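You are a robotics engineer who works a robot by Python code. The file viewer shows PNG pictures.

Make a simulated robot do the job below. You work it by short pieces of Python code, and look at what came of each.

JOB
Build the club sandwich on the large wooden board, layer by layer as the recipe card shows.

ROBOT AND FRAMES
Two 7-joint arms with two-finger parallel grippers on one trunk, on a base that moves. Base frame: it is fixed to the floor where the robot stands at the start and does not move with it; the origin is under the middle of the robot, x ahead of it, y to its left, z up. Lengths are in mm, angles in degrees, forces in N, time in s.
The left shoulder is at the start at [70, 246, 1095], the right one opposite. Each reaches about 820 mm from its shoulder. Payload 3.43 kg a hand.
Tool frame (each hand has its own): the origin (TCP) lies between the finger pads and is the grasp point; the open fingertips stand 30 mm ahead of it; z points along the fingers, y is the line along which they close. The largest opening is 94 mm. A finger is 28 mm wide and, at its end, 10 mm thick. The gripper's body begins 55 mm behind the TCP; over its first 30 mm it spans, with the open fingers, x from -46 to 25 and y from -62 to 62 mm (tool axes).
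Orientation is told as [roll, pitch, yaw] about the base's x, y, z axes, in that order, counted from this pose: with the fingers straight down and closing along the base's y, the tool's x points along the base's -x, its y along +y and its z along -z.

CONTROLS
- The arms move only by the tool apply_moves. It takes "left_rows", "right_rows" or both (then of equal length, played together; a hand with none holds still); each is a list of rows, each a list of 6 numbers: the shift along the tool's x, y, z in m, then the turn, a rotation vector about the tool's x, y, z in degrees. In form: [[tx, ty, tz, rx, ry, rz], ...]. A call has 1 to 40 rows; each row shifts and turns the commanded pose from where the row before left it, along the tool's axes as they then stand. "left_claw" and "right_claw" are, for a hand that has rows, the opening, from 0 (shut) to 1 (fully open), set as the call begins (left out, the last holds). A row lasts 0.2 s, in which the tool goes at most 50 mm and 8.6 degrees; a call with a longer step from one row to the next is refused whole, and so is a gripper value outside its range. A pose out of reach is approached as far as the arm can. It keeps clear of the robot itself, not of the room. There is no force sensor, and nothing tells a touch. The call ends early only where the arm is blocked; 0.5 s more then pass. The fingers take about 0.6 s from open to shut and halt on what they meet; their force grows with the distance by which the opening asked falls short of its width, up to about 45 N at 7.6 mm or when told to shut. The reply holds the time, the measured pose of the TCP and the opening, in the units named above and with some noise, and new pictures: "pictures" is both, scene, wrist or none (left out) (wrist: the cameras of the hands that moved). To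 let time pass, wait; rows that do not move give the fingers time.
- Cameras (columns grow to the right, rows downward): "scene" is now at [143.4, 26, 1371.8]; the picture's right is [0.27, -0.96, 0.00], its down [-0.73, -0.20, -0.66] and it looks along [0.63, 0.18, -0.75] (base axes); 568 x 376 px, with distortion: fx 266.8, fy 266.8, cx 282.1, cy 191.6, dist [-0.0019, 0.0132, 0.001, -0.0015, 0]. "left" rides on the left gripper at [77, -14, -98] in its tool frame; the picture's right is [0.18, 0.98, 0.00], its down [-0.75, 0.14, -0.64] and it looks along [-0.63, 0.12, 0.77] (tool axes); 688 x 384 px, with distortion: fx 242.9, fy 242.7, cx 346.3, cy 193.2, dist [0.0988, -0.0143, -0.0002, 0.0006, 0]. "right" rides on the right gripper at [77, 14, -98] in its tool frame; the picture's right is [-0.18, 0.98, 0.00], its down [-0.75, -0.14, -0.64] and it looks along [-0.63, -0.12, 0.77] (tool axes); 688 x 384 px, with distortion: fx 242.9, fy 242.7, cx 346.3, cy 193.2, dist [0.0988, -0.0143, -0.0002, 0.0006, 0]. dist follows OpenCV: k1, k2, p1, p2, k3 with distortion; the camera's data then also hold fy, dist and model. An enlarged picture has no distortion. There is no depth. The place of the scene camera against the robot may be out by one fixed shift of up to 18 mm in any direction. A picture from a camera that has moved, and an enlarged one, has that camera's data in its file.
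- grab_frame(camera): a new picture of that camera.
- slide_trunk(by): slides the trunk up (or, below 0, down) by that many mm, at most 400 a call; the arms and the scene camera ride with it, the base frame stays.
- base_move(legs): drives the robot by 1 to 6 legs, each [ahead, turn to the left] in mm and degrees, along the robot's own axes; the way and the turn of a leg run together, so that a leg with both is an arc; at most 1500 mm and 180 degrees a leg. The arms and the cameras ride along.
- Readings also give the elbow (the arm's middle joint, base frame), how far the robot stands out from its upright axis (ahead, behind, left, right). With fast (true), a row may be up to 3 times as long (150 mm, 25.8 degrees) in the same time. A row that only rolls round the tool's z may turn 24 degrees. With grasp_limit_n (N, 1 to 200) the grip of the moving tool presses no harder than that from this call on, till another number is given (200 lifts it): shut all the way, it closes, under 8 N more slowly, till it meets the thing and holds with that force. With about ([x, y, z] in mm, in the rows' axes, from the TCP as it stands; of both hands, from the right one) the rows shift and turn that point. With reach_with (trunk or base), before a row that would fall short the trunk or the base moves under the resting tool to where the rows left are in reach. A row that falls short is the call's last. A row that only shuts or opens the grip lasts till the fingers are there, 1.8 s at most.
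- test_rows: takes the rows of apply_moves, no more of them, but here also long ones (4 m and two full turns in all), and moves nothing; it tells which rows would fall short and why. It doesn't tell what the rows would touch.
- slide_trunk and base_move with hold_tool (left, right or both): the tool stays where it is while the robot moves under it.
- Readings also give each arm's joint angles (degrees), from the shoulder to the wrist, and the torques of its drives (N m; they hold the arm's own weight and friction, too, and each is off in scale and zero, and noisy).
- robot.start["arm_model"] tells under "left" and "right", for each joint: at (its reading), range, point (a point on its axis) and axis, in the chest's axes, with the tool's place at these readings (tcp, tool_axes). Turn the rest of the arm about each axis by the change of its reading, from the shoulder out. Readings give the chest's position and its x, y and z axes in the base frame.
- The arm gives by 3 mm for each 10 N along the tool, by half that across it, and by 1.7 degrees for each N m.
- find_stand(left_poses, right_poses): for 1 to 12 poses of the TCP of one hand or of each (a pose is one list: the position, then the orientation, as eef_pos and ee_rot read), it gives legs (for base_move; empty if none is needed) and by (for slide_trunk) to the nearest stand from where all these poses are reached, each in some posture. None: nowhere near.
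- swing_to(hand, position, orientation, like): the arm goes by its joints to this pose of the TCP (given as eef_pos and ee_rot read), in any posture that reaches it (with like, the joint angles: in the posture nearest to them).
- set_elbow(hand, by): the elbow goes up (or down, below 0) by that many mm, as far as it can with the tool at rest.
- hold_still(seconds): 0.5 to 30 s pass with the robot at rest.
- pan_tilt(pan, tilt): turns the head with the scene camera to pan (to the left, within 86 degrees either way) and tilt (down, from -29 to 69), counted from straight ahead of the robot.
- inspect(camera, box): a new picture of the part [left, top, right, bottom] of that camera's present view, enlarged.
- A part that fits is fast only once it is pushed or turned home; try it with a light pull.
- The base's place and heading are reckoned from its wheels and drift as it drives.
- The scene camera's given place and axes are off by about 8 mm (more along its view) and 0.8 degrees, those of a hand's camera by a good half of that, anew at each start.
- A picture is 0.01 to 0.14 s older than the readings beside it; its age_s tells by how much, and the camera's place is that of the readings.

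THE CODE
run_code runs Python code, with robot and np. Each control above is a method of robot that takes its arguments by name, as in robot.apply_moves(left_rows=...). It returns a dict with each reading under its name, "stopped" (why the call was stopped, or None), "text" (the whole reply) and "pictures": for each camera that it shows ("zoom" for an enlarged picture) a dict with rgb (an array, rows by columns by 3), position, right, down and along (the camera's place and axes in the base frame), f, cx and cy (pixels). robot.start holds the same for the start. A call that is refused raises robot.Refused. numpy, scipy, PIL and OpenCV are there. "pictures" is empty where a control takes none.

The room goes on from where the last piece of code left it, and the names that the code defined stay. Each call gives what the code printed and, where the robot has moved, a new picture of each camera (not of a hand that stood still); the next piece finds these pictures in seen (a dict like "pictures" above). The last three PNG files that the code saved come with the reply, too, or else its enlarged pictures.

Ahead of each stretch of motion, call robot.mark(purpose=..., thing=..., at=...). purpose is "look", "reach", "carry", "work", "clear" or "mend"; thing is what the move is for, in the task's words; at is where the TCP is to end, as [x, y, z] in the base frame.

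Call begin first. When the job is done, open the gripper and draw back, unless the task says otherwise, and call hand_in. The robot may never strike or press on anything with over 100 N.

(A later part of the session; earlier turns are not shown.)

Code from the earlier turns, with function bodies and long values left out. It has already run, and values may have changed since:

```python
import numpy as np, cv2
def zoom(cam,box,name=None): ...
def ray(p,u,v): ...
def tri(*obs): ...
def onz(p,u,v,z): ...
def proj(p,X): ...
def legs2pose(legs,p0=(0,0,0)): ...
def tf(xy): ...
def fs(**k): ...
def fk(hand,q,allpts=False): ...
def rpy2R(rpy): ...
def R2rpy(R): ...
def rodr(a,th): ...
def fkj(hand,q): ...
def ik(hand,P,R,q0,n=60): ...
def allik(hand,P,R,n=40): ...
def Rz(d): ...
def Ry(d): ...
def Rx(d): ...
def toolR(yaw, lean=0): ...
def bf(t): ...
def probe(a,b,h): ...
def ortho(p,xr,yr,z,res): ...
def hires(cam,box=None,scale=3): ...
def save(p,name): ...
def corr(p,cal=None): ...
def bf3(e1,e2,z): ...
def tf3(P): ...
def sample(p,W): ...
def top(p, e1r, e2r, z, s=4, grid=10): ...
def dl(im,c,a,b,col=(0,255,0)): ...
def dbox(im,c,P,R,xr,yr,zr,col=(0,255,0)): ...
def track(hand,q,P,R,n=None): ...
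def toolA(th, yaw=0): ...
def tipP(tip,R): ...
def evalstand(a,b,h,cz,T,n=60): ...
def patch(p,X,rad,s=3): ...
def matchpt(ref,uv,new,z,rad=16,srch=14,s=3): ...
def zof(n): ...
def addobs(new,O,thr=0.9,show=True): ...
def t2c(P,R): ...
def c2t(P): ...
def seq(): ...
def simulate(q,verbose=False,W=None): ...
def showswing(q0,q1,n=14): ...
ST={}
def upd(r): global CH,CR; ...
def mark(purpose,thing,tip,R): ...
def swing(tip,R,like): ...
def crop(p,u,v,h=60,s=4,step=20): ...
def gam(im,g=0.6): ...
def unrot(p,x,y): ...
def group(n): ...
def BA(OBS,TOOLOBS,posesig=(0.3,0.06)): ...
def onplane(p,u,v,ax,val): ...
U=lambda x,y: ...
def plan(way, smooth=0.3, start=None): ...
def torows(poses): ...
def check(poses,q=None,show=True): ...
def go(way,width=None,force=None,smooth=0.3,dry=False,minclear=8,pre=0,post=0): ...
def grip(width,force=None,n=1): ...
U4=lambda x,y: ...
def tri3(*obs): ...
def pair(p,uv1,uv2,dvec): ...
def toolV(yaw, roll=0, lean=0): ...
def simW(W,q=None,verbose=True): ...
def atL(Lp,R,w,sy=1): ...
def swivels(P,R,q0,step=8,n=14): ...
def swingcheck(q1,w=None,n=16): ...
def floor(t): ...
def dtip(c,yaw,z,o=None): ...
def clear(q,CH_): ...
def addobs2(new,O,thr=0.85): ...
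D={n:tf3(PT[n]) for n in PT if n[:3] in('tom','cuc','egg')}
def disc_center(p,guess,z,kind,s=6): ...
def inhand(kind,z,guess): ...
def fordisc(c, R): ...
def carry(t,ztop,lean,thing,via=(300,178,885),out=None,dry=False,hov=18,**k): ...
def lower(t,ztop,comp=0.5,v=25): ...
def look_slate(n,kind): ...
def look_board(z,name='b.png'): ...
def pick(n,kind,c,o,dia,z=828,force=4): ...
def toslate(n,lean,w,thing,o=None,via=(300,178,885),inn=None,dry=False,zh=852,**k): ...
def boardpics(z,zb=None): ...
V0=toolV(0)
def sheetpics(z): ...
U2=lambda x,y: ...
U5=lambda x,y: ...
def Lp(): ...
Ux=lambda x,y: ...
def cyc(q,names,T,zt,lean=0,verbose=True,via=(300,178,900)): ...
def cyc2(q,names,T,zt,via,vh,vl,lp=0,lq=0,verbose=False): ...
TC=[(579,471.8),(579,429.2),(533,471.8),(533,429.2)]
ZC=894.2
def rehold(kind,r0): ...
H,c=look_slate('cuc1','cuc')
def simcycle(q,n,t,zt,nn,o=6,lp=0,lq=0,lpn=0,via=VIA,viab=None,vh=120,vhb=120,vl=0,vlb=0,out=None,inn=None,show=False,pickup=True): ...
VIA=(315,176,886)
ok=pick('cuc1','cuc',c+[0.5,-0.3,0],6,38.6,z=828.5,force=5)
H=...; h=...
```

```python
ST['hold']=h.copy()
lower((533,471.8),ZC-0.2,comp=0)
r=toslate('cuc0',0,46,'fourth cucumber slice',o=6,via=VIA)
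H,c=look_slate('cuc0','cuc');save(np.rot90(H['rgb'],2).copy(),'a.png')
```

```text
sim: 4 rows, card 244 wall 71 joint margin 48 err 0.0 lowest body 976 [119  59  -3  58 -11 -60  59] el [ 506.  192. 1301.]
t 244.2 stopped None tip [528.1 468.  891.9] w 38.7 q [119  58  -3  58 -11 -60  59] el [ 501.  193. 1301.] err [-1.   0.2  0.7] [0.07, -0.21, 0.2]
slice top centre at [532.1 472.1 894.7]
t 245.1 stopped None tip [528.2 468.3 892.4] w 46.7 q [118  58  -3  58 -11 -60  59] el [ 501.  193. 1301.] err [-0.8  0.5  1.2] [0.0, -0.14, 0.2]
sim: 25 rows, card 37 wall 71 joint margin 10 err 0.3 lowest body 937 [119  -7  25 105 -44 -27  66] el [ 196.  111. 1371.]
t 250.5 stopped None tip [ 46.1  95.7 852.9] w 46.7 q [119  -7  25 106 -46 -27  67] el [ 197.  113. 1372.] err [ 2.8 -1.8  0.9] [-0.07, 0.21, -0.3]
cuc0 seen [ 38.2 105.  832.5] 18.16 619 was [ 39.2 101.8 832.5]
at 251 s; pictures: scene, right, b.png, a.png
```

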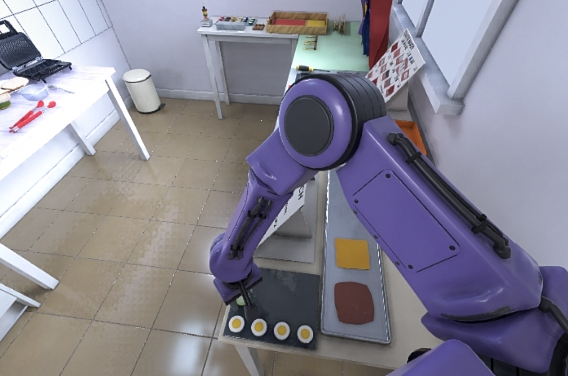

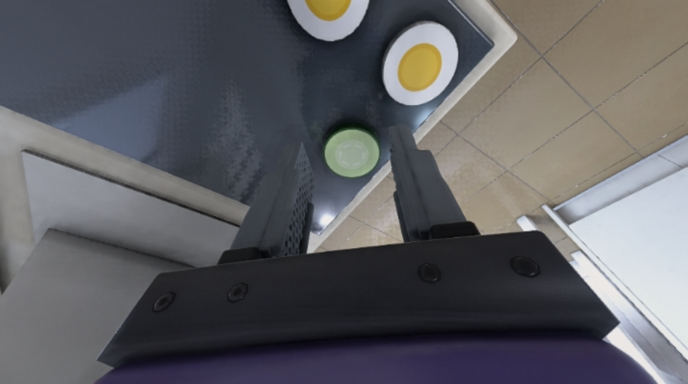

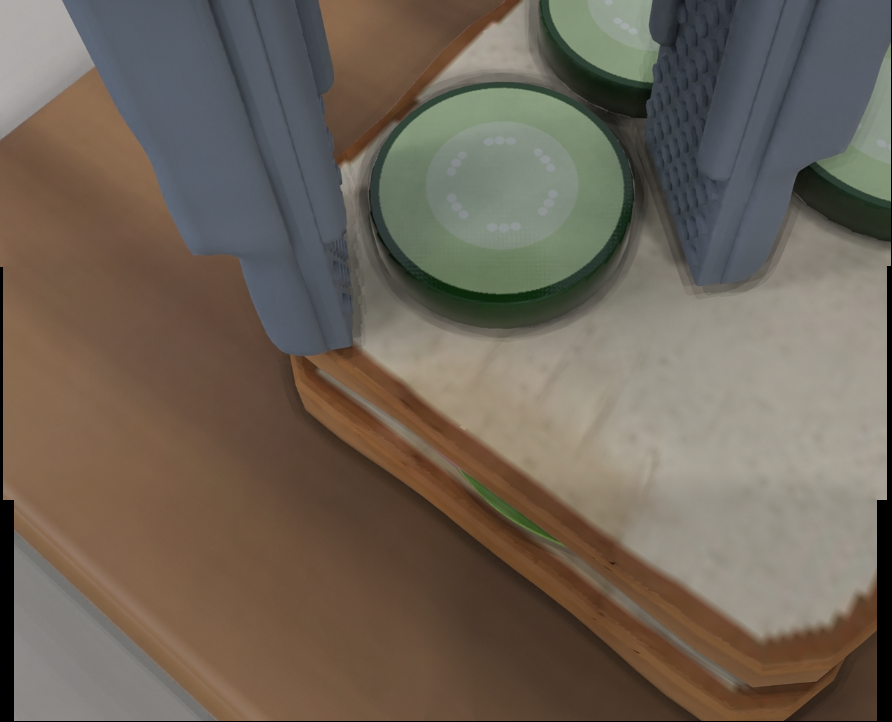

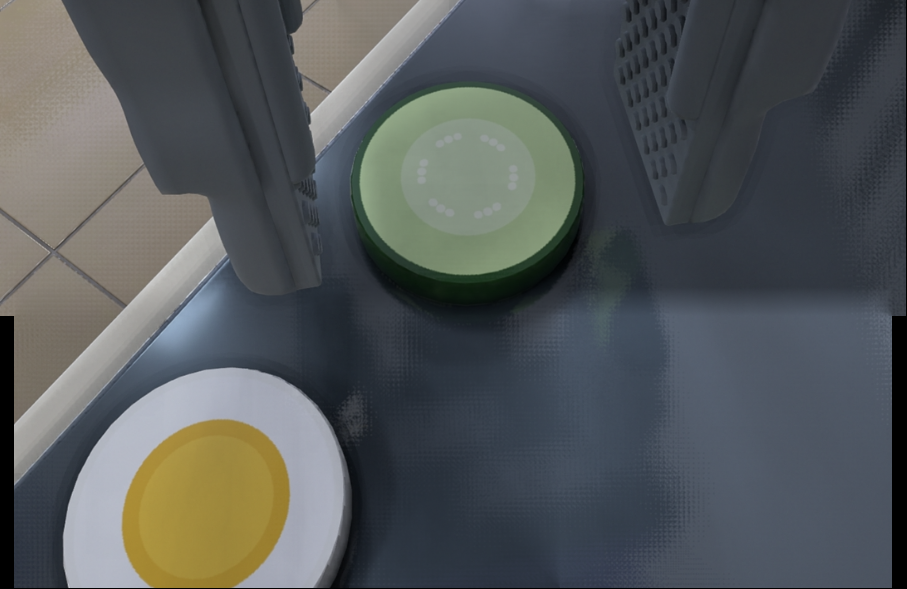

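```python
ok=pick('cuc0','cuc',c+[0.3,-0.3,0],5.5,38.6,z=828,force=5);print(ok)
if ok and -10<ST['hold'][0]<-3.5:
    r=carry(TC[3],ZC,0,'fourth cucumber slice',via=VIA)
    Hx=hires('right',[220,0,480,230],3);save(np.rot90(Hx['rgb'],2).copy(),'a.png');save(top(Hx,(480,640),(370,530),ZC,4),'b.png')
    H,h=rehold('cuc',18.27)
```

```text
sim: 5 rows, card 77 wall 311 joint margin 14 err 0.0 lowest body 913 [115  -9  24 102 -47 -26  67] el [ 186.  115. 1351.]
t 252.0 stopped None tip [ 41.3 100.3 829.6] w 46.7 q [115  -8  24 102 -49 -26  68] el [ 192.  118. 1349.] err [-0.1  0.3  1.6] [0.0, 0.28, -0.2]
t 252.9 stopped None tip [ 41.2 100.1 829.3] w 38.5 q [115  -8  24 102 -49 -26  68] el [ 191.  121. 1350.] err [-0.2  0.2  1.3] [-0.07, 0.21, -0.2]
disc [ 39.2 106.  832.5] r 18.24 n 625 in tool [-5.6 -2.7 26.8]
True
sim: 23 rows, card 35 wall 71 joint margin 10 err 0.3 lowest body 918 [140  60 -19  75 -22 -54  64] el [ 531.  167. 1344.]
t 258.0 stopped None tip [529.8 424.1 908.9] w 38.5 q [140  59 -19  75 -20 -54  62] el [ 530.  167. 1343.] err [ 0.9 -1.  -0.1] [-0.21, 0.21, 0.1]
in tool now [-6.7 -2.3 27.7] was [-5.6 -2.7 26.8] 18.27 631
at 258 s; pictures: scene, right, c.png, a.png, b.png
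```

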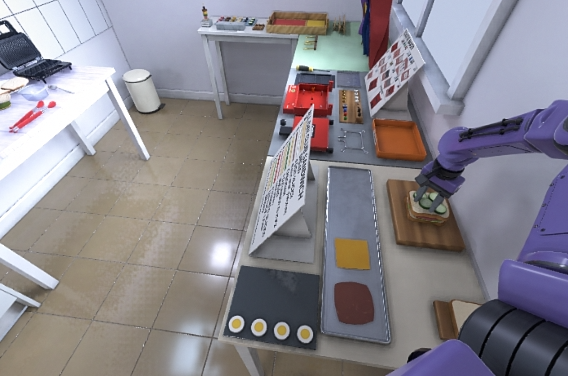

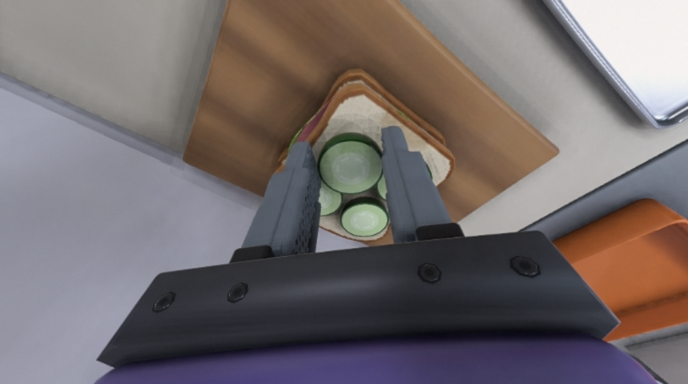

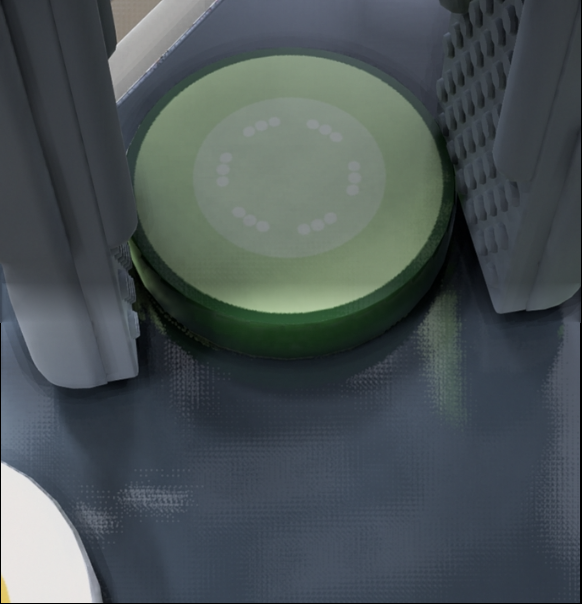

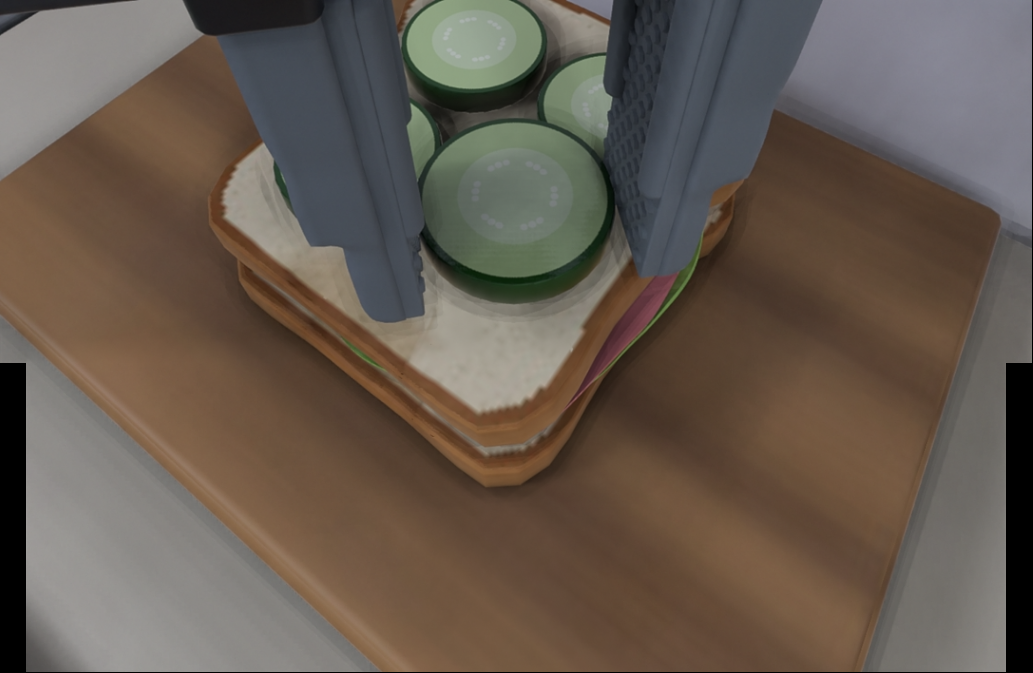

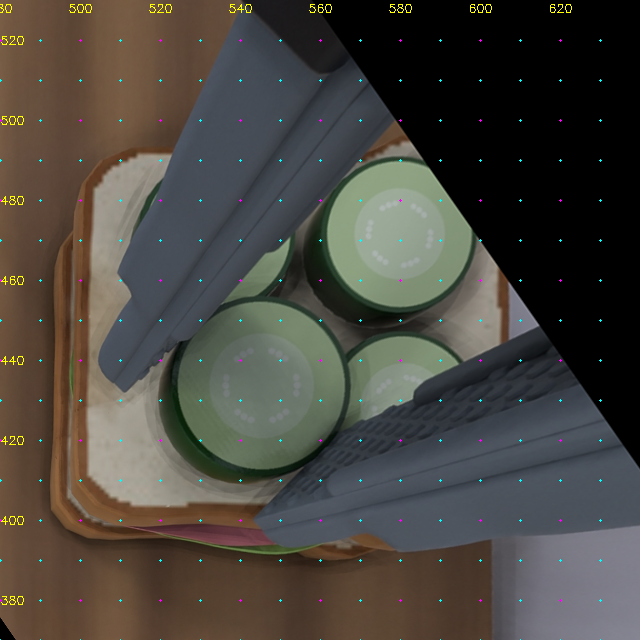

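```python
ST['hold']=h.copy()
def sheetsim(q,head,edge,pk,zs,pre=[],verbose=True,tilt=0):
    R=toolV(head);c=np.array([555.5,450.5]);u=np.array(edge,float)  # u: direction from sheet centre to pinched edge
    f=c-u*50
    W=pre+[('hov',(*pk,860),R),('pick',(*pk,824),R),('up',(*pk,925),R),('mid',(440,(pk[1]+450)/2,zs+100),R),('td',(*f,zs+76),R),('end',(*(f+u*80),zs+6),R),('out',(*(f+u*80),zs+40),R)]
    return simW(W,q,verbose)
q0=ST['q']
pre=[('',(520,410,935),toolV(45))]
for head,edge,pk in [(0,(0,-1),(322,252)),(0,(0,1),(322,305)),(90,(1,0),(349,278)),(90,(-1,0),(296,278))]:
    print('cheddar',head,edge);w,q1=sheetsim(q0,head,edge,pk,894,pre);print(w)
    for head2,edge2,pk2 in [(0,(0,-1),(322,104)),(0,(0,1),(322,166)),(90,(1,0),(351,135)),(90,(-1,0),(298,135))]:
        w,q2=sheetsim(q1,head2,edge2,pk2,897,[],False);print('    beef',head2,edge2,w,np.round(q2))
```

```text
cheddar 0 (0, -1)
hov        [130  21 -14 118  -6 -10 112] card,wall [56. 92.] el [ 345.  175. 1406.] err 0.0
pick       [122  22 -12 114  -7  -7 111] card,wall [ 48. 239.] el [ 339.  191. 1374.] err 0.0
up         [143  18 -18 124  -4 -19 114] card,wall [ 34. 229.] el [ 358.  137. 1458.] err 0.0
mid        [155  31 -33 105  -4 -43 106] card,wall [ 45. 154.] el [ 449.  126. 1463.] err 0.0
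td         [120  54 -12  45   6 -74 100] card,wall [173.  48.] el [ 488.  196. 1315.] err 0.1
end        [134  55 -26  73  -4 -49  94] card,wall [266.  48.] el [ 509.  178. 1348.] err 0.0
out        [141  52 -31  76  -3 -52  95] card,wall [265.  48.] el [ 508.  169. 1371.] err 0.0
[33.6 48.5 15.2  0.1]
    beef 0 (0, -1) [36.6 59.6  1.  84.3] [149.   8. -13. 143.   0.   4. 109.]
    beef 0 (0, 1) [41.2 48.5  3.7  0. ] [123.  55. -13.  53.   1. -66.  98.]
    beef 90 (1, 0) [127.7  57.4   1.   41.2] [148.  13. -22. 143. -49.   2.  59.]
    beef 90 (-1, 0) [96.8 -1.6  1.  12. ] [139.  61. -13.  69. -22. -62.  22.]
cheddar 0 (0, 1)
hov        [127  24 -13 107  -5 -20 114] card,wall [52. 96.] el [ 357.  185. 1392.] err 0.0
pick       [120  25 -11 103  -6 -17 113] card,wall [ 43. 232.] el [ 352.  198. 1361.] err 0.0
up         [139  21 -17 112  -4 -27 115] card,wall [ 34. 225.] el [ 367.  153. 1441.] err 0.0
mid        [152  34 -31  98  -3 -47 107] card,wall [ 62. 152.] el [ 451.  138. 1449.] err 0.0
td         [152  48 -38  84  -5 -53  96] card,wall [167.  48.] el [ 512.  147. 1406.] err 0.0
end        [113  57  -6  49   1 -64  97] card,wall [266.  48.] el [ 496.  198. 1291.] err 0.0
out        [122  56 -11  53  -1 -66  99] card,wall [265.  48.] el [ 501.  191. 1315.] err 0.0
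[33.9 48.5 17.7  0. ]
    beef 0 (0, -1) [36.6 58.6  1.  84.3] [149.   7. -13. 143.  -7.   4. 116.]
    beef 0 (0, 1) [41.2 48.5  3.7  0. ] [124.  58.  -9.  53.  -5. -67. 101.]
    beef 90 (1, 0) [126.4  57.4   1.   41.2] [148.  12. -22. 143. -57.   2.  67.]
    beef 90 (-1, 0) [96.1 -1.6  1.  12. ] [139.  61. -13.  69. -22. -62.  22.]
cheddar 90 (1, 0)
hov        [134  38 -12 113 -49 -22  58] card,wall [116.  81.] el [ 431.  183. 1391.] err 0.0
pick       [125  38  -9 109 -51 -17  58] card,wall [117. 186.] el [ 417.  198. 1363.] err 0.0
up         [150  38 -17 119 -44 -31  56] card,wall [115. 143.] el [ 460.  149. 1434.] err 0.0
mid        [166  49 -27 102 -32 -56  40] card,wall [145.  71.] el [ 532.  119. 1425.] err 0.0
td         [147  62 -12  73 -28 -68  30] card,wall [232.  61.] el [ 541.  158. 1351.] err 0.0
end        [129  71  -1  58 -27 -65  16] card,wall [303.  18.] el [ 558.  163. 1292.] err 0.0
out        [142  71  -9  62 -29 -69  20] card,wall [343.  18.] el [ 567.  153. 1309.] err 0.0
[115.4  18.4   4.4   0. ]
    beef 0 (0, -1) [36.6 29.9  1.  84.3] [149.   8. -13. 143.  -1.   4. 110.]
    beef 0 (0, 1) [41.2 29.9  3.7  0. ] [123.  56. -12.  53.  -1. -66.  99.]
    beef 90 (1, 0) [126.9  28.6   1.   41.2] [148.  12. -22. 143. -56.   2.  66.]
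    beef 90 (-1, 0) [95.9 -1.6  1.  12. ] [139.  61. -13.  69. -22. -62.  22.]
cheddar 90 (-1, 0)
hov        [129  32  -5 111 -46 -23  63] card,wall [64. 84.] el [ 392.  188. 1389.] err 0.0
pick       [121  31  -3 107 -47 -19  63] card,wall [ 66. 220.] el [ 377.  201. 1360.] err 0.0
up         [143  33  -8 117 -41 -32  62] card,wall [ 63. 180.] el [ 423.  159. 1432.] err 0.0
mid        [166  49 -27 102 -32 -56  41] card,wall [100.  69.] el [ 534.  119. 1424.] err 0.0
td         [153  71 -17  61 -29 -75  20] card,wall [244.  -2.] el [ 576.  143. 1321.] err 0.0
end        [129  67   0  66 -31 -62  25] card,wall [292.  25.] el [ 543.  171. 1305.] err 0.0
out        [140  67  -6  69 -32 -66  28] card,wall [296.  52.] el [ 551.  161. 1323.] err 0.0
[62.6 -1.6  3.7  0. ]
    beef 0 (0, -1) [36.6 47.9  1.  84.3] [149.   7. -13. 143.  -8.   4. 117.]
    beef 0 (0, 1) [41.2 48.5  3.7  0. ] [124.  58.  -9.  53.  -5. -67. 101.]
    beef 90 (1, 0) [122.3  41.9   1.   41.2] [148.  11. -22. 143. -68.   3.  79.]
    beef 90 (-1, 0) [95.1 -1.6  1.  12. ] [139.  61. -13.  69. -22. -62.  22.]
at 258 s; pictures: none, as the robot has not moved
```

```python
def runway(way,start,q,sm=0.4,show=True):
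    ps=plan(way,sm,start);w,q=check(ps,q,show);return ps[-1],q,w
st=(tipP((529,425,892),toolV(45)),toolV(45));q=ST['q']
for yaw,pk in [(3,(326,254))]:
    R=toolV(yaw);R0_=toolV(0)
    st,q,w=runway([((529,425,918),toolV(45),80),((495,395,930),toolV(40),150),((*(np.array(pk)+[20,15]),870),R,190),((*pk,845),R,80)],st,q)
    st,q,w=runway([((*pk,824),R,30)],st,q)
    st,q,w=runway([((pk[0],pk[1]+6,850),R,70),((pk[0]+3,pk[1]+35,892),R,100),((pk[0]+25,pk[1]+75,922),R,130),((460,430,985),R0_,170),((555,500,985),R0_,130)],st,q)
    st,q,w=runway([((555,500,968),R0_,60),((555,480,962),R0_,60),((555,457,945),R0_,60),((555,436,920),R0_,60),((555,423,903),R0_,60)],st,q)
for yaw,pk in [(6,(327,104))]:
    R=toolV(yaw)
    st,q,w=runway([((555,420,930),R0_,80),((500,360,935),R0_,150),((pk[0]+10,pk[1]+50,858),R,190),((*pk,842),R,80)],st,q)
    st,q,w=runway([((*pk,824),R,30)],st,q)
    st,q,w=runway([((pk[0],pk[1]+10,848),R,70),((pk[0]+3,pk[1]+50,885),R,100),((pk[0]+15,pk[1]+110,918),R,130),((460,400,988),R0_,170),((555,500,988),R0_,130)],st,q)
St=hires('scene',[325,228,385,335],6);save(top(St,(240,410),(60,350),825.2,3),'b.png')
```

```text
sim: 13 rows, card 57 wall 71 joint margin 23 err 0.2 lowest body 930 [127  22 -14 116  -8  -9 110] el [ 347.  183. 1392.]
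sim: 6 rows, card 52 wall 235 joint margin 28 err 0.0 lowest body 909 [122  23 -12 113  -8  -7 109] el [ 344.  192. 1373.]
sim: 18 rows, card 52 wall 49 joint margin 27 err 0.3 lowest body 913 [123  53 -14  47   7 -76 100] el [ 488.  194. 1326.]
sim: 13 rows, card 265 wall 49 joint margin 36 err 0.1 lowest body 988 [134  54 -26  73  -3 -50  94] el [ 506.  179. 1349.]
sim: 17 rows, card 91 wall 49 joint margin 3 err 0.2 lowest body 927 [124  13  -9 141  -7  20 101] el [ 299.  172. 1390.]
sim: 5 rows, card 124 wall 259 joint margin 4 err 0.0 lowest body 909 [119  14  -8 138  -7  22 100] el [ 295.  180. 1369.]
sim: 22 rows, card 53 wall 49 joint margin 4 err 0.3 lowest body 912 [123  52 -17  47  10 -75  99] el [ 484.  195. 1328.]
at 258 s; pictures: b.png
```

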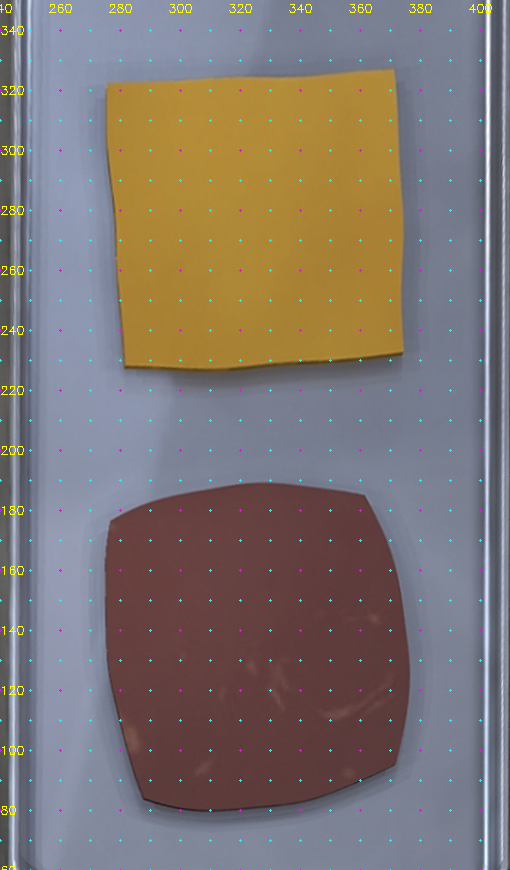

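```python
lower((533,429.0),ZC-0.3,comp=0)
t0=ST['cP']+30*ST['cR'][:,2]
mark('clear','fourth cucumber slice',t0+[0,0,28],ST['cR'])
grip(46)
Hx=hires('right',[260,30,470,235],4);save(np.rot90(Hx['rgb'],2).copy(),'a.png');save(top(Hx,(480,640),(370,530),ZC,4),'b.png')
```

```text
sim: 4 rows, card 245 wall 71 joint margin 31 err 0.0 lowest body 977 [135  60 -16  74 -21 -52  62] el [ 527.  173. 1334.]
t 259.1 stopped None tip [527.6 422.7 892.1] w 38.5 q [136  61 -16  74 -22 -52  63] el [ 530.  171. 1332.] err [-0.5 -1.5  0.5] [-0.14, 0.28, 0.1]
slice top centre at [532.4 427.4 894.4]
t 259.6 stopped None tip [527.7 422.9 891.8] w 45.8 q [136  61 -16  74 -22 -52  63] el [ 530.  171. 1332.] err [-0.5 -1.3  0.2] [-0.14, 0.28, 0.1]
at 260 s; pictures: scene, right, a.png, b.png
```

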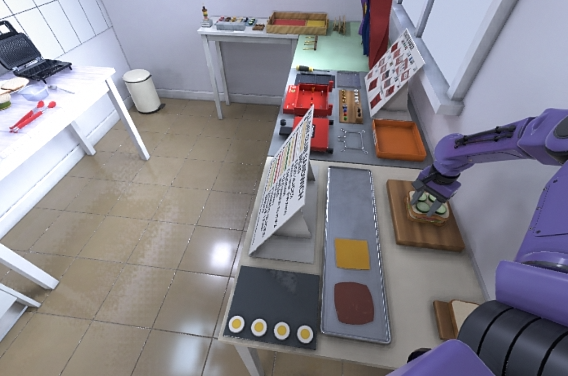

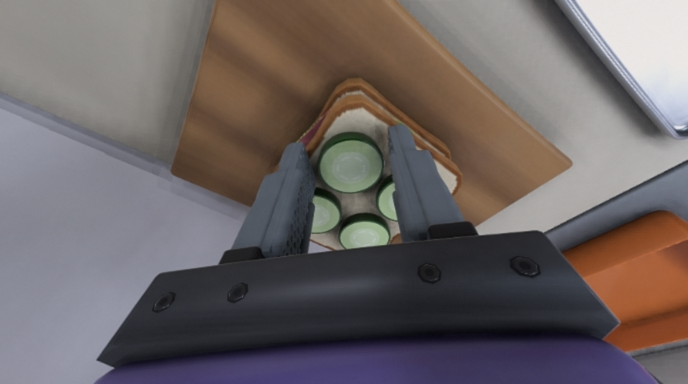

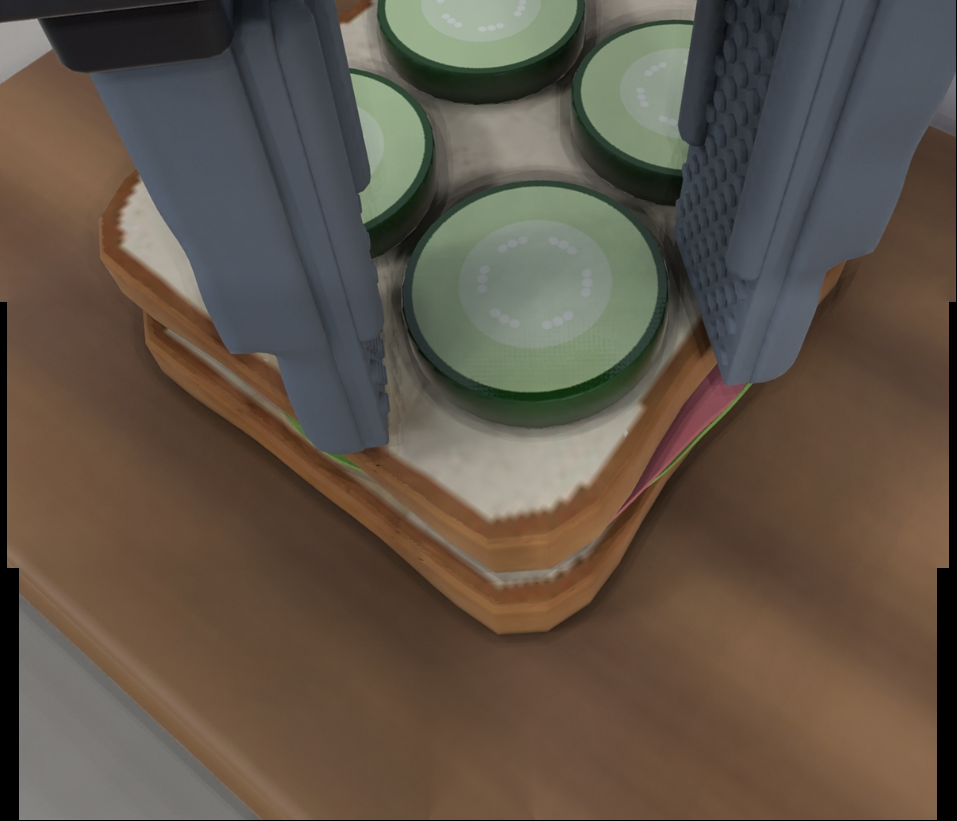

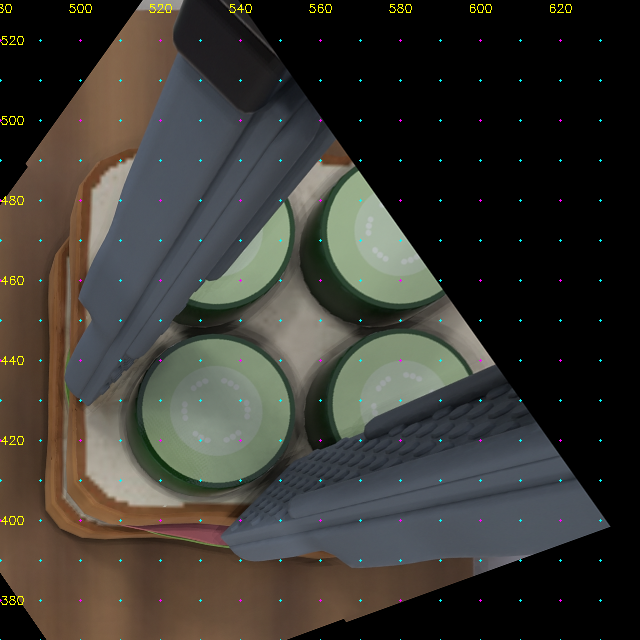

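```python
STACK=896
Rc=toolV(2.8);pk=np.array([327.0,253.0])
mark('reach','cheddar',(*pk,824),Rc)
t0=ST['cP']+30*ST['cR'][:,2]
go([(t0+[0,0,26],ST['cR'],80),((495,395,930),toolV(40),150),((*(pk+[20,15]),872),Rc,190),((*pk,850),Rc,80)],smooth=0.45)
Hc=hires('right',[200,0,540,235],3);save(np.rot90(Hc['rgb'],2).copy(),'a.png');save(top(Hc,(255,395),(205,345),825.2,5),'b.png')
```

```text
sim: 13 rows, card 58 wall 72 joint margin 24 err 0.3 lowest body 935 [127  22 -14 116 -10  -9 112] el [ 350.  180. 1397.]
t 262.7 stopped None tip [326.1 253.2 852.9] w 45.8 q [128  21 -14 117  -8  -9 110] el [ 347.  176. 1401.] err [-0.9  0.1  2.9] [0.2, -0.09, 0.2]
at 263 s; pictures: scene, right, a.png, b.png
```

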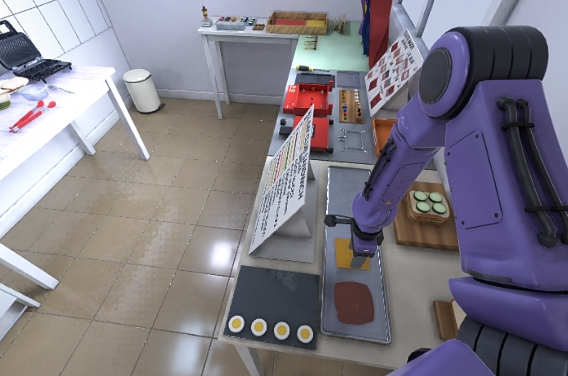

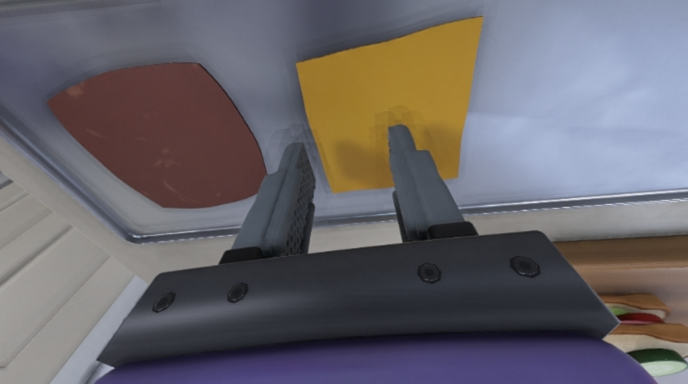

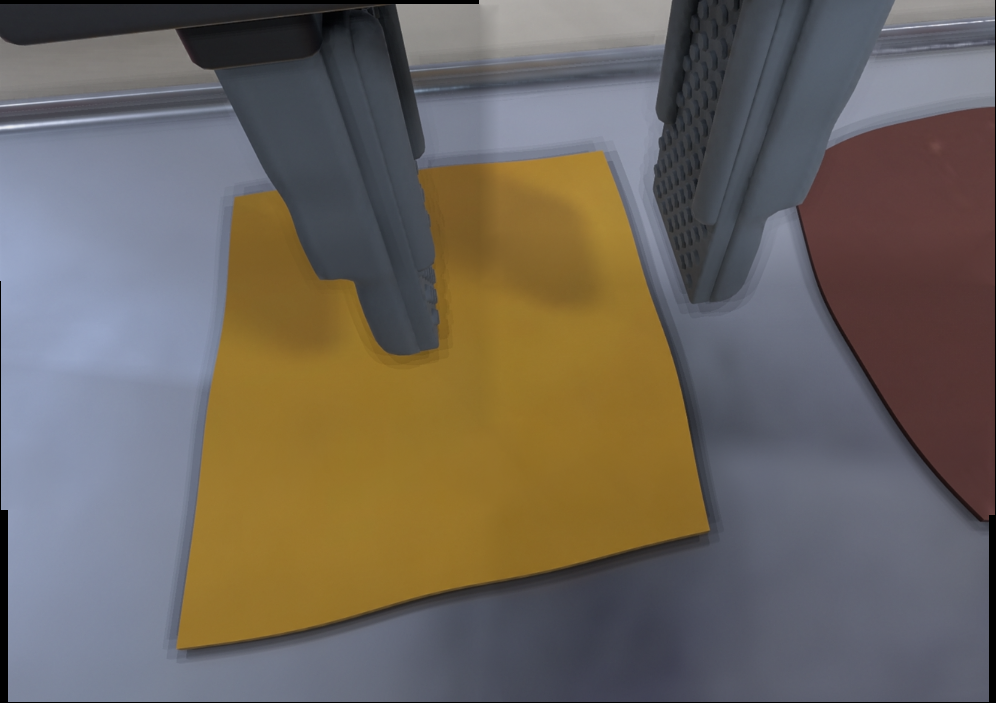

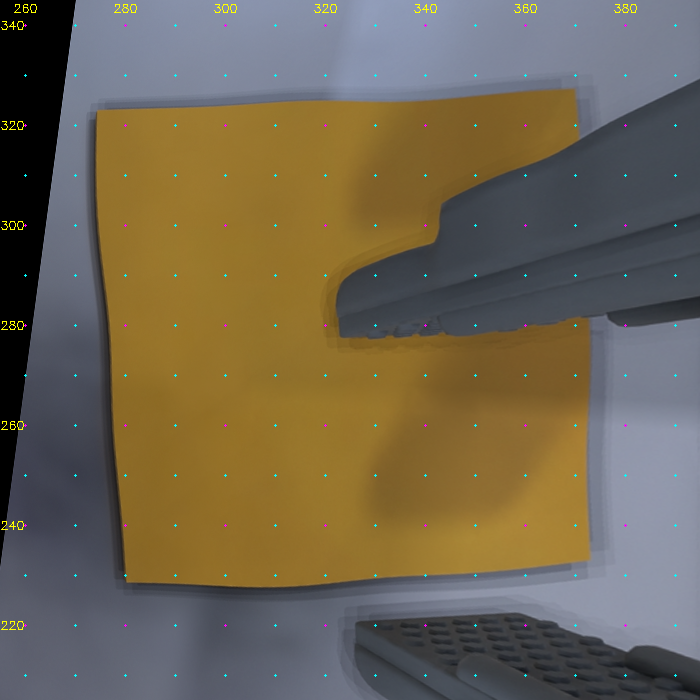

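```python
pk=np.array([325.8,253.0])
go([((*pk,833),Rc,45),((*pk,823.3),Rc,20)],width=28,force=5,smooth=0.25)
Hc=hires('right',[280,70,420,200],5);save(np.rot90(Hc['rgb'],2).copy(),'a.png')
```

```text
sim: 6 rows, card 52 wall 235 joint margin 28 err 0.0 lowest body 908 [122  23 -12 113  -8  -7 109] el [ 343.  191. 1373.]
t 264.1 stopped None tip [325.  252.5 825.6] w 26.7 q [122  22 -12 114  -8  -7 109] el [ 342.  191. 1376.] err [-0.9 -0.6  2.3] [0.1, -0.09, 0.0]
at 264 s; pictures: scene, right, a.png
```

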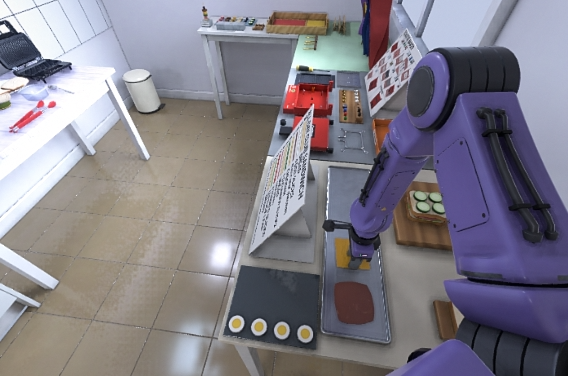

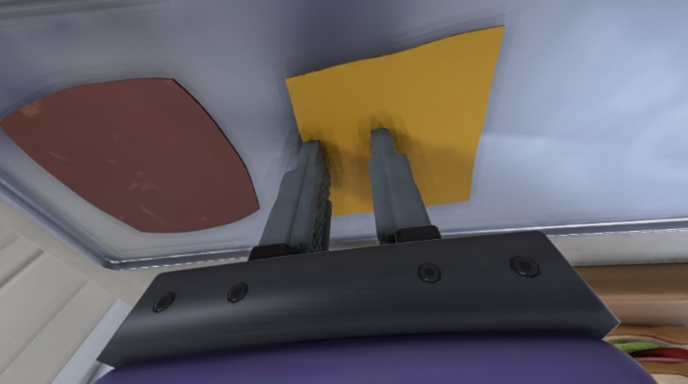

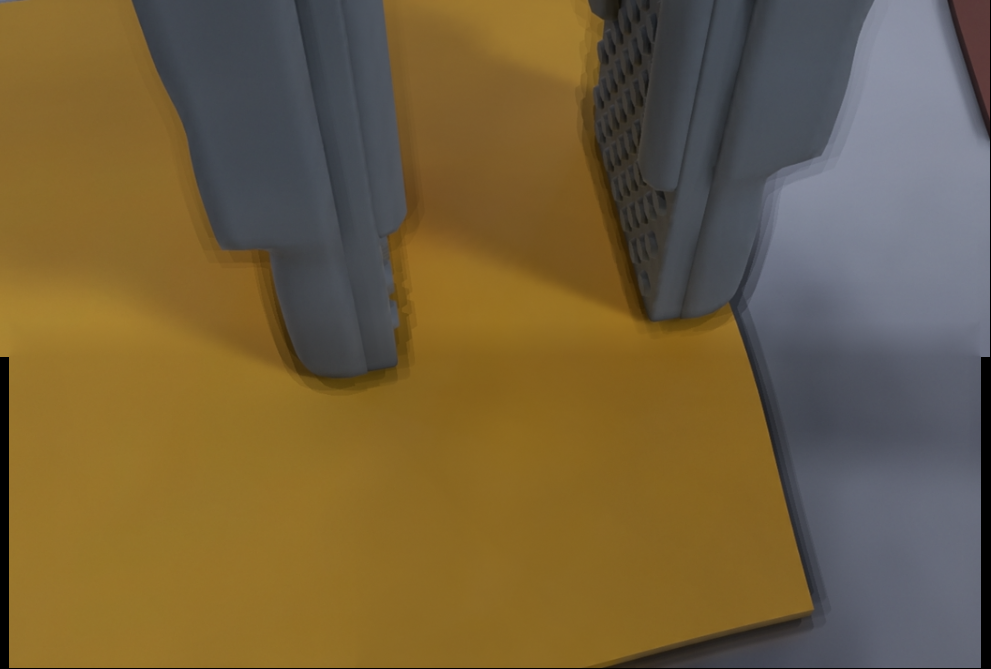

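```python
go([((*pk,821.8),Rc,10)],smooth=0.05)
grip(0,force=5)
Hc=hires('right',[270,40,440,200],4);save(np.rot90(Hc['rgb'],2).copy(),'a.png')
```

```text
sim: 1 rows, card 51 wall 236 joint margin 31 err 0.0 lowest body 907 [122  22 -12 113  -7  -7 109] el [ 344.  190. 1371.]
t 264.4 stopped None tip [325.1 252.4 825.5] w 26.7 q [122  22 -12 114  -8  -7 109] el [ 342.  191. 1376.] err [-0.8 -0.6  3.7] [0.1, -0.1, -0.1]
t 266.1 stopped None tip [325.3 252.  825.5] w 7.1 q [122  22 -13 114  -8  -7 109] el [ 345.  192. 1373.] err [-0.5 -1.2  3.7] [0.29, 0.11, -0.2]
at 266 s; pictures: scene, right, a.png
```

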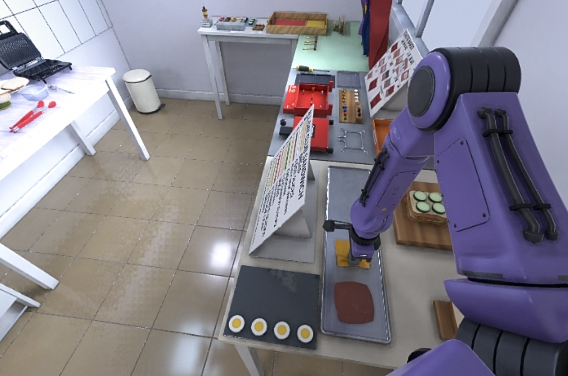

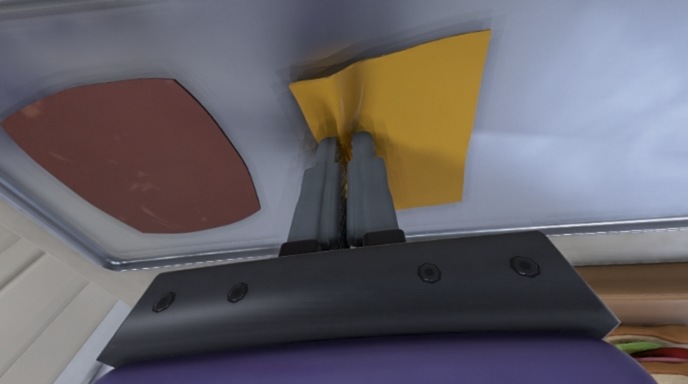

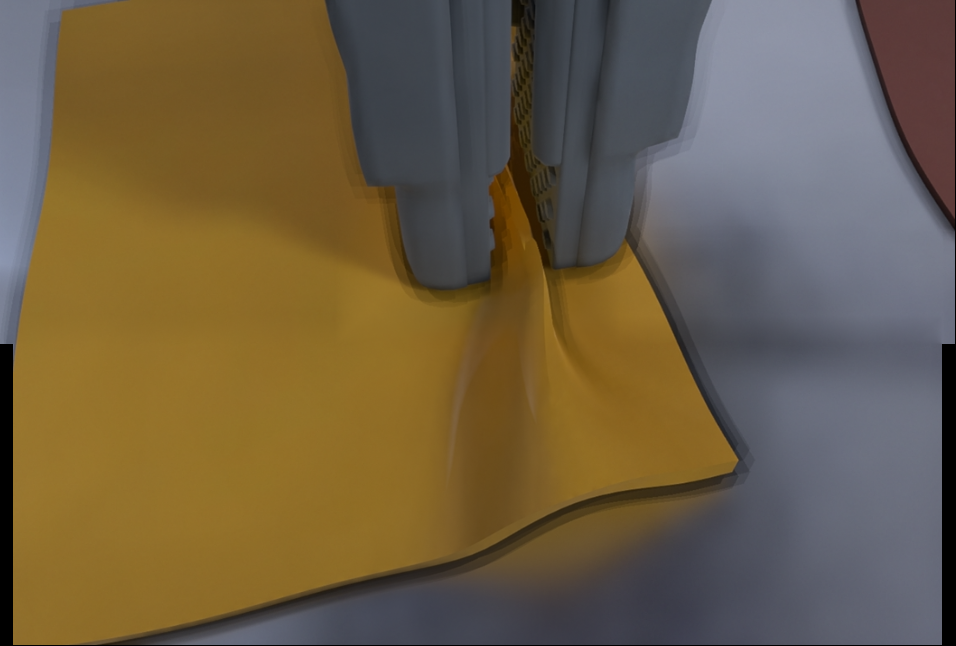

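```python
mark('carry','cheddar',(555.5,424,905),V0)
go([((*pk,826),Rc,10),((pk[0],pk[1]+5,850),Rc,55),((pk[0]+3,pk[1]+33,892),Rc,90),((pk[0]+18,pk[1]+62,920),Rc,100)],force=8,smooth=0.3)
Hc=hires('right',[220,0,520,235],3);save(np.rot90(Hc['rgb'],2).copy(),'a.png')
Hs=hires('scene',[320,190,400,280],6);save(cv2.resize(Hs['rgb'],None,fx=1.5,fy=1.5,interpolation=cv2.INTER_CUBIC),'c.png')
```

```text
sim: 11 rows, card 51 wall 216 joint margin 29 err 0.1 lowest body 907 [139  25 -19 110  -4 -28 110] el [ 383.  157. 1434.]
t 268.8 stopped None tip [343.1 313.5 922. ] w 4.5 q [140  25 -19 111  -6 -28 112] el [ 385.  156. 1439.] err [-0.8 -1.4  2. ] [-0.1, -0.0, -0.2]
at 270 s; pictures: scene, right, a.png, c.png
```

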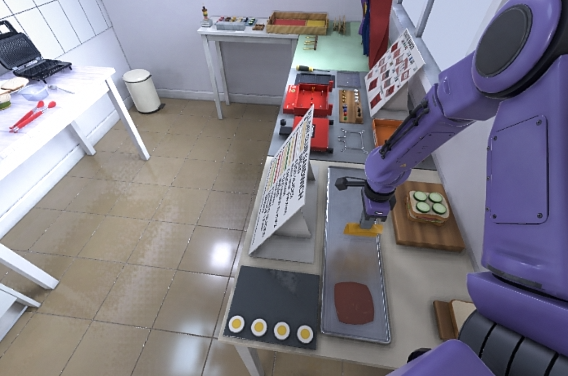

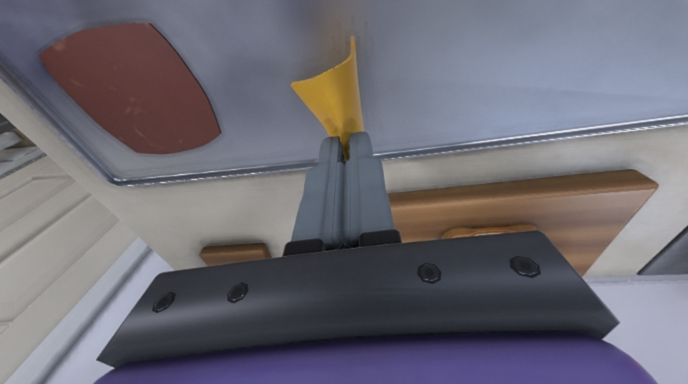

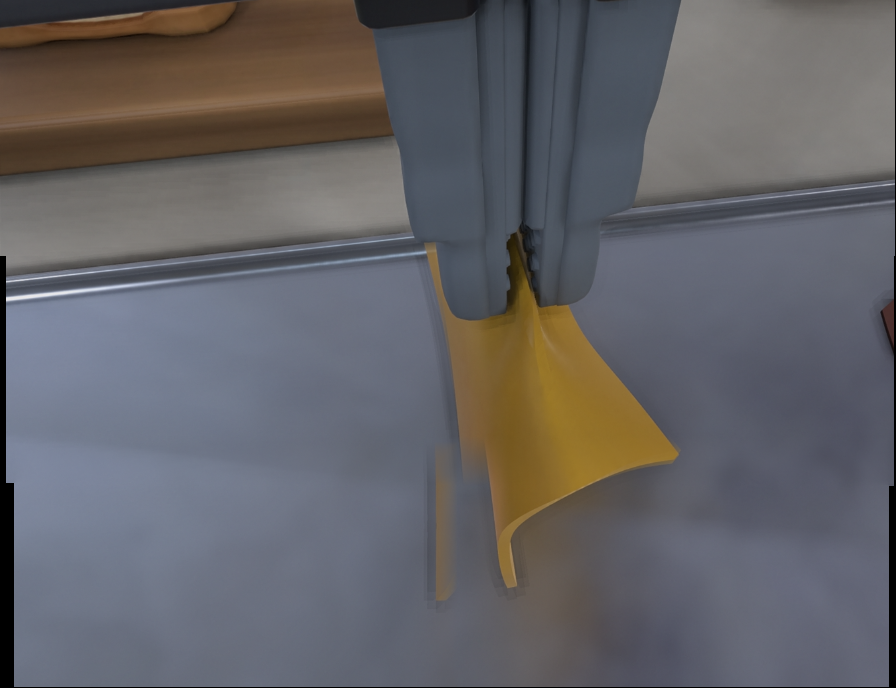

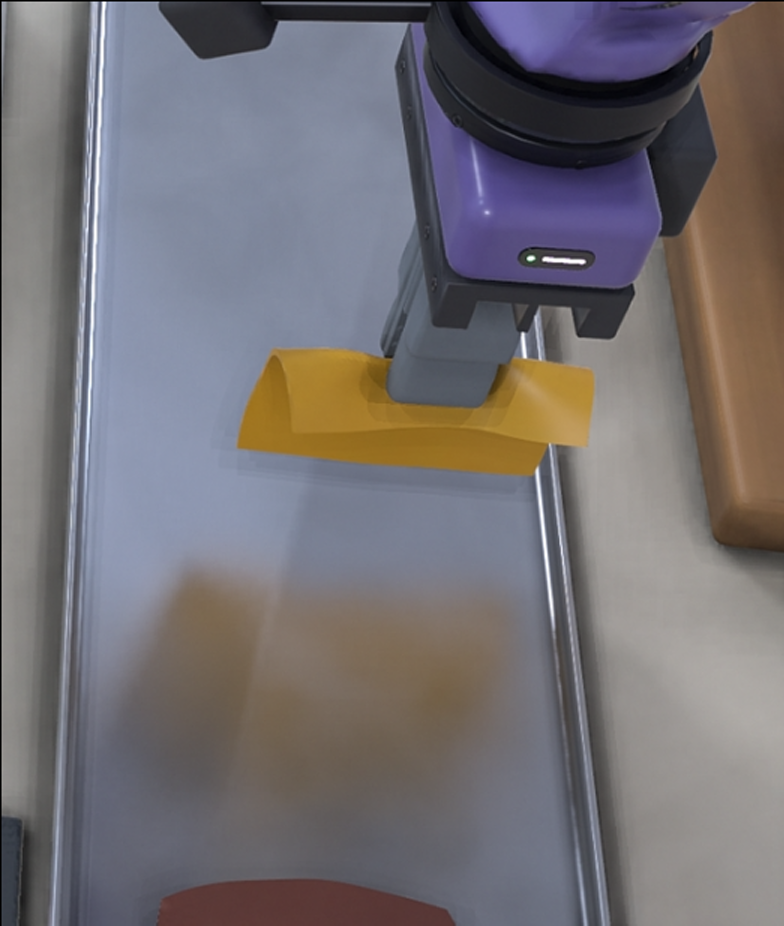

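```python
go([((440,400,970),toolV(1),150),((530,470,972),V0,130),((556,484,970),V0,70)],smooth=0.6,post=3)
Hc=hires('right',[220,0,520,235],3);save(np.rot90(Hc['rgb'],2).copy(),'a.png')
Hs=hires('scene',[400,150,470,235],6); save(cv2.resize(Hs['rgb'],None,fx=1.5,fy=1.5,interpolation=cv2.INTER_CUBIC),'c.png'); print(Hc['rgb'].shape,Hs['rgb'].shape)
```

```text
sim: 15 rows, card 58 wall 48 joint margin 26 err 0.2 lowest body 999 [128  53 -17  54   3 -70  99] el [ 496.  188. 1337.]
t 273.2 stopped None tip [555.2 483.2 971.2] w 4.5 q [129  53 -19  55   4 -69  99] el [ 497.  187. 1340.] err [-0.8 -0.8  1.2] [0.0, 0.0, 0.1]
(688, 896, 3) (561, 461, 3)
at 274 s; pictures: scene, right, a.png, c.png
```

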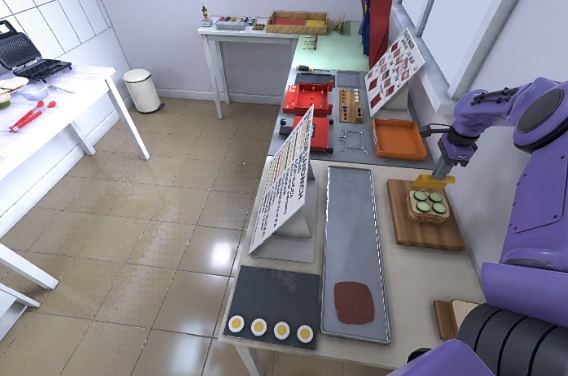

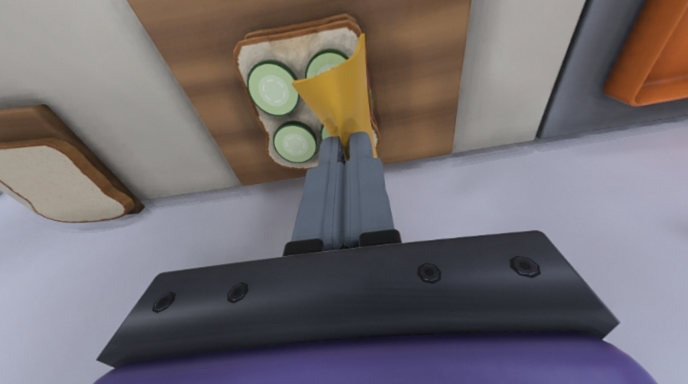

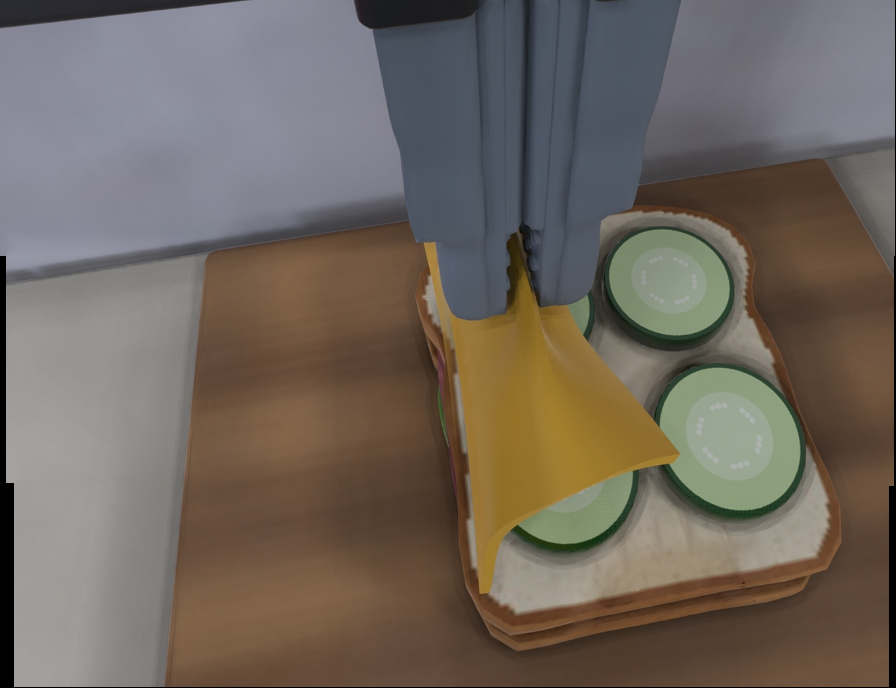

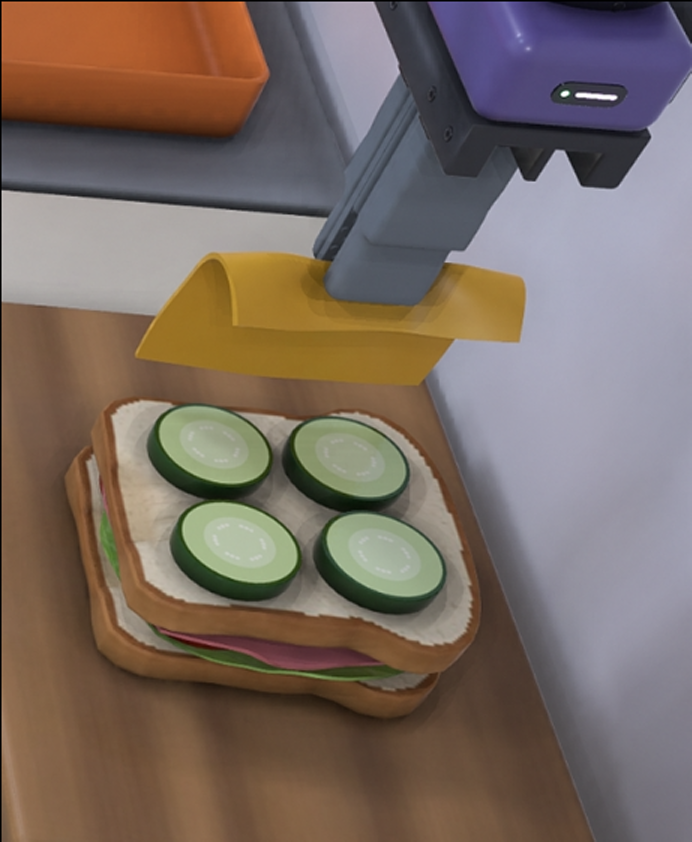

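```python
r180=lambda p,x,y:(p,p['rgb'].shape[1]-1-x,p['rgb'].shape[0]-1-y)
a=tri3(r180(Hc,486,592),(Hs,136/1.5,356/1.5));print('low corner',a)
print('flap corner',tri3(r180(Hc,678,458),(Hs,234/1.5,325/1.5)))
print('other low corner',onplane(Hs,418/1.5,385/1.5,2,a[0][2]),onplane(Hs,418/1.5,385/1.5,1,a[0][1]))
print('cuc',tri3(r180(Hc,729,437),(Hs,239/1.5,543/1.5)),tri3(r180(Hc,668,281),(Hs,382/1.5,553/1.5)))
print(ST['P']+30*ST['R'][:,2])
```

```text
low corner (array([506.2, 495.8, 909.9]), [0.7, 0.7])
flap corner (array([512.4, 460.1, 963.4]), [0.7, 0.7])
other low corner [600.1 494.9 909.9] [600.7 495.8 909. ]
cuc (array([532. , 426.8, 894.5]), [0.1, 0.1]) (array([578.7, 428.5, 894.9]), [0.1, 0.1])
[555.2 483.2 971.2]
at 274 s; pictures: none, as the robot has not moved
```

```python
x=558
go([((x,485.5,950),V0,45),((x,471,944),V0,50),((x,453,931),V0,50),((x,441,916),V0,45),((x,437,906),V0,35)],smooth=0.3)
Hx,Hs=sheetpics(897)
```

```text
sim: 12 rows, card 267 wall 46 joint margin 38 err 0.1 lowest body 991 [131  54 -23  68  -1 -53  94] el [ 505.  184. 1340.]
t 276.3 stopped None tip [559.5 436.6 907. ] w 4.5 q [131  55 -23  68  -3 -53  94] el [ 508.  181. 1341.] err [ 1.5 -0.4  1. ] [0.1, -0.1, 0.1]
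at 276 s; pictures: scene, right, a.png, b.png, c.png
```

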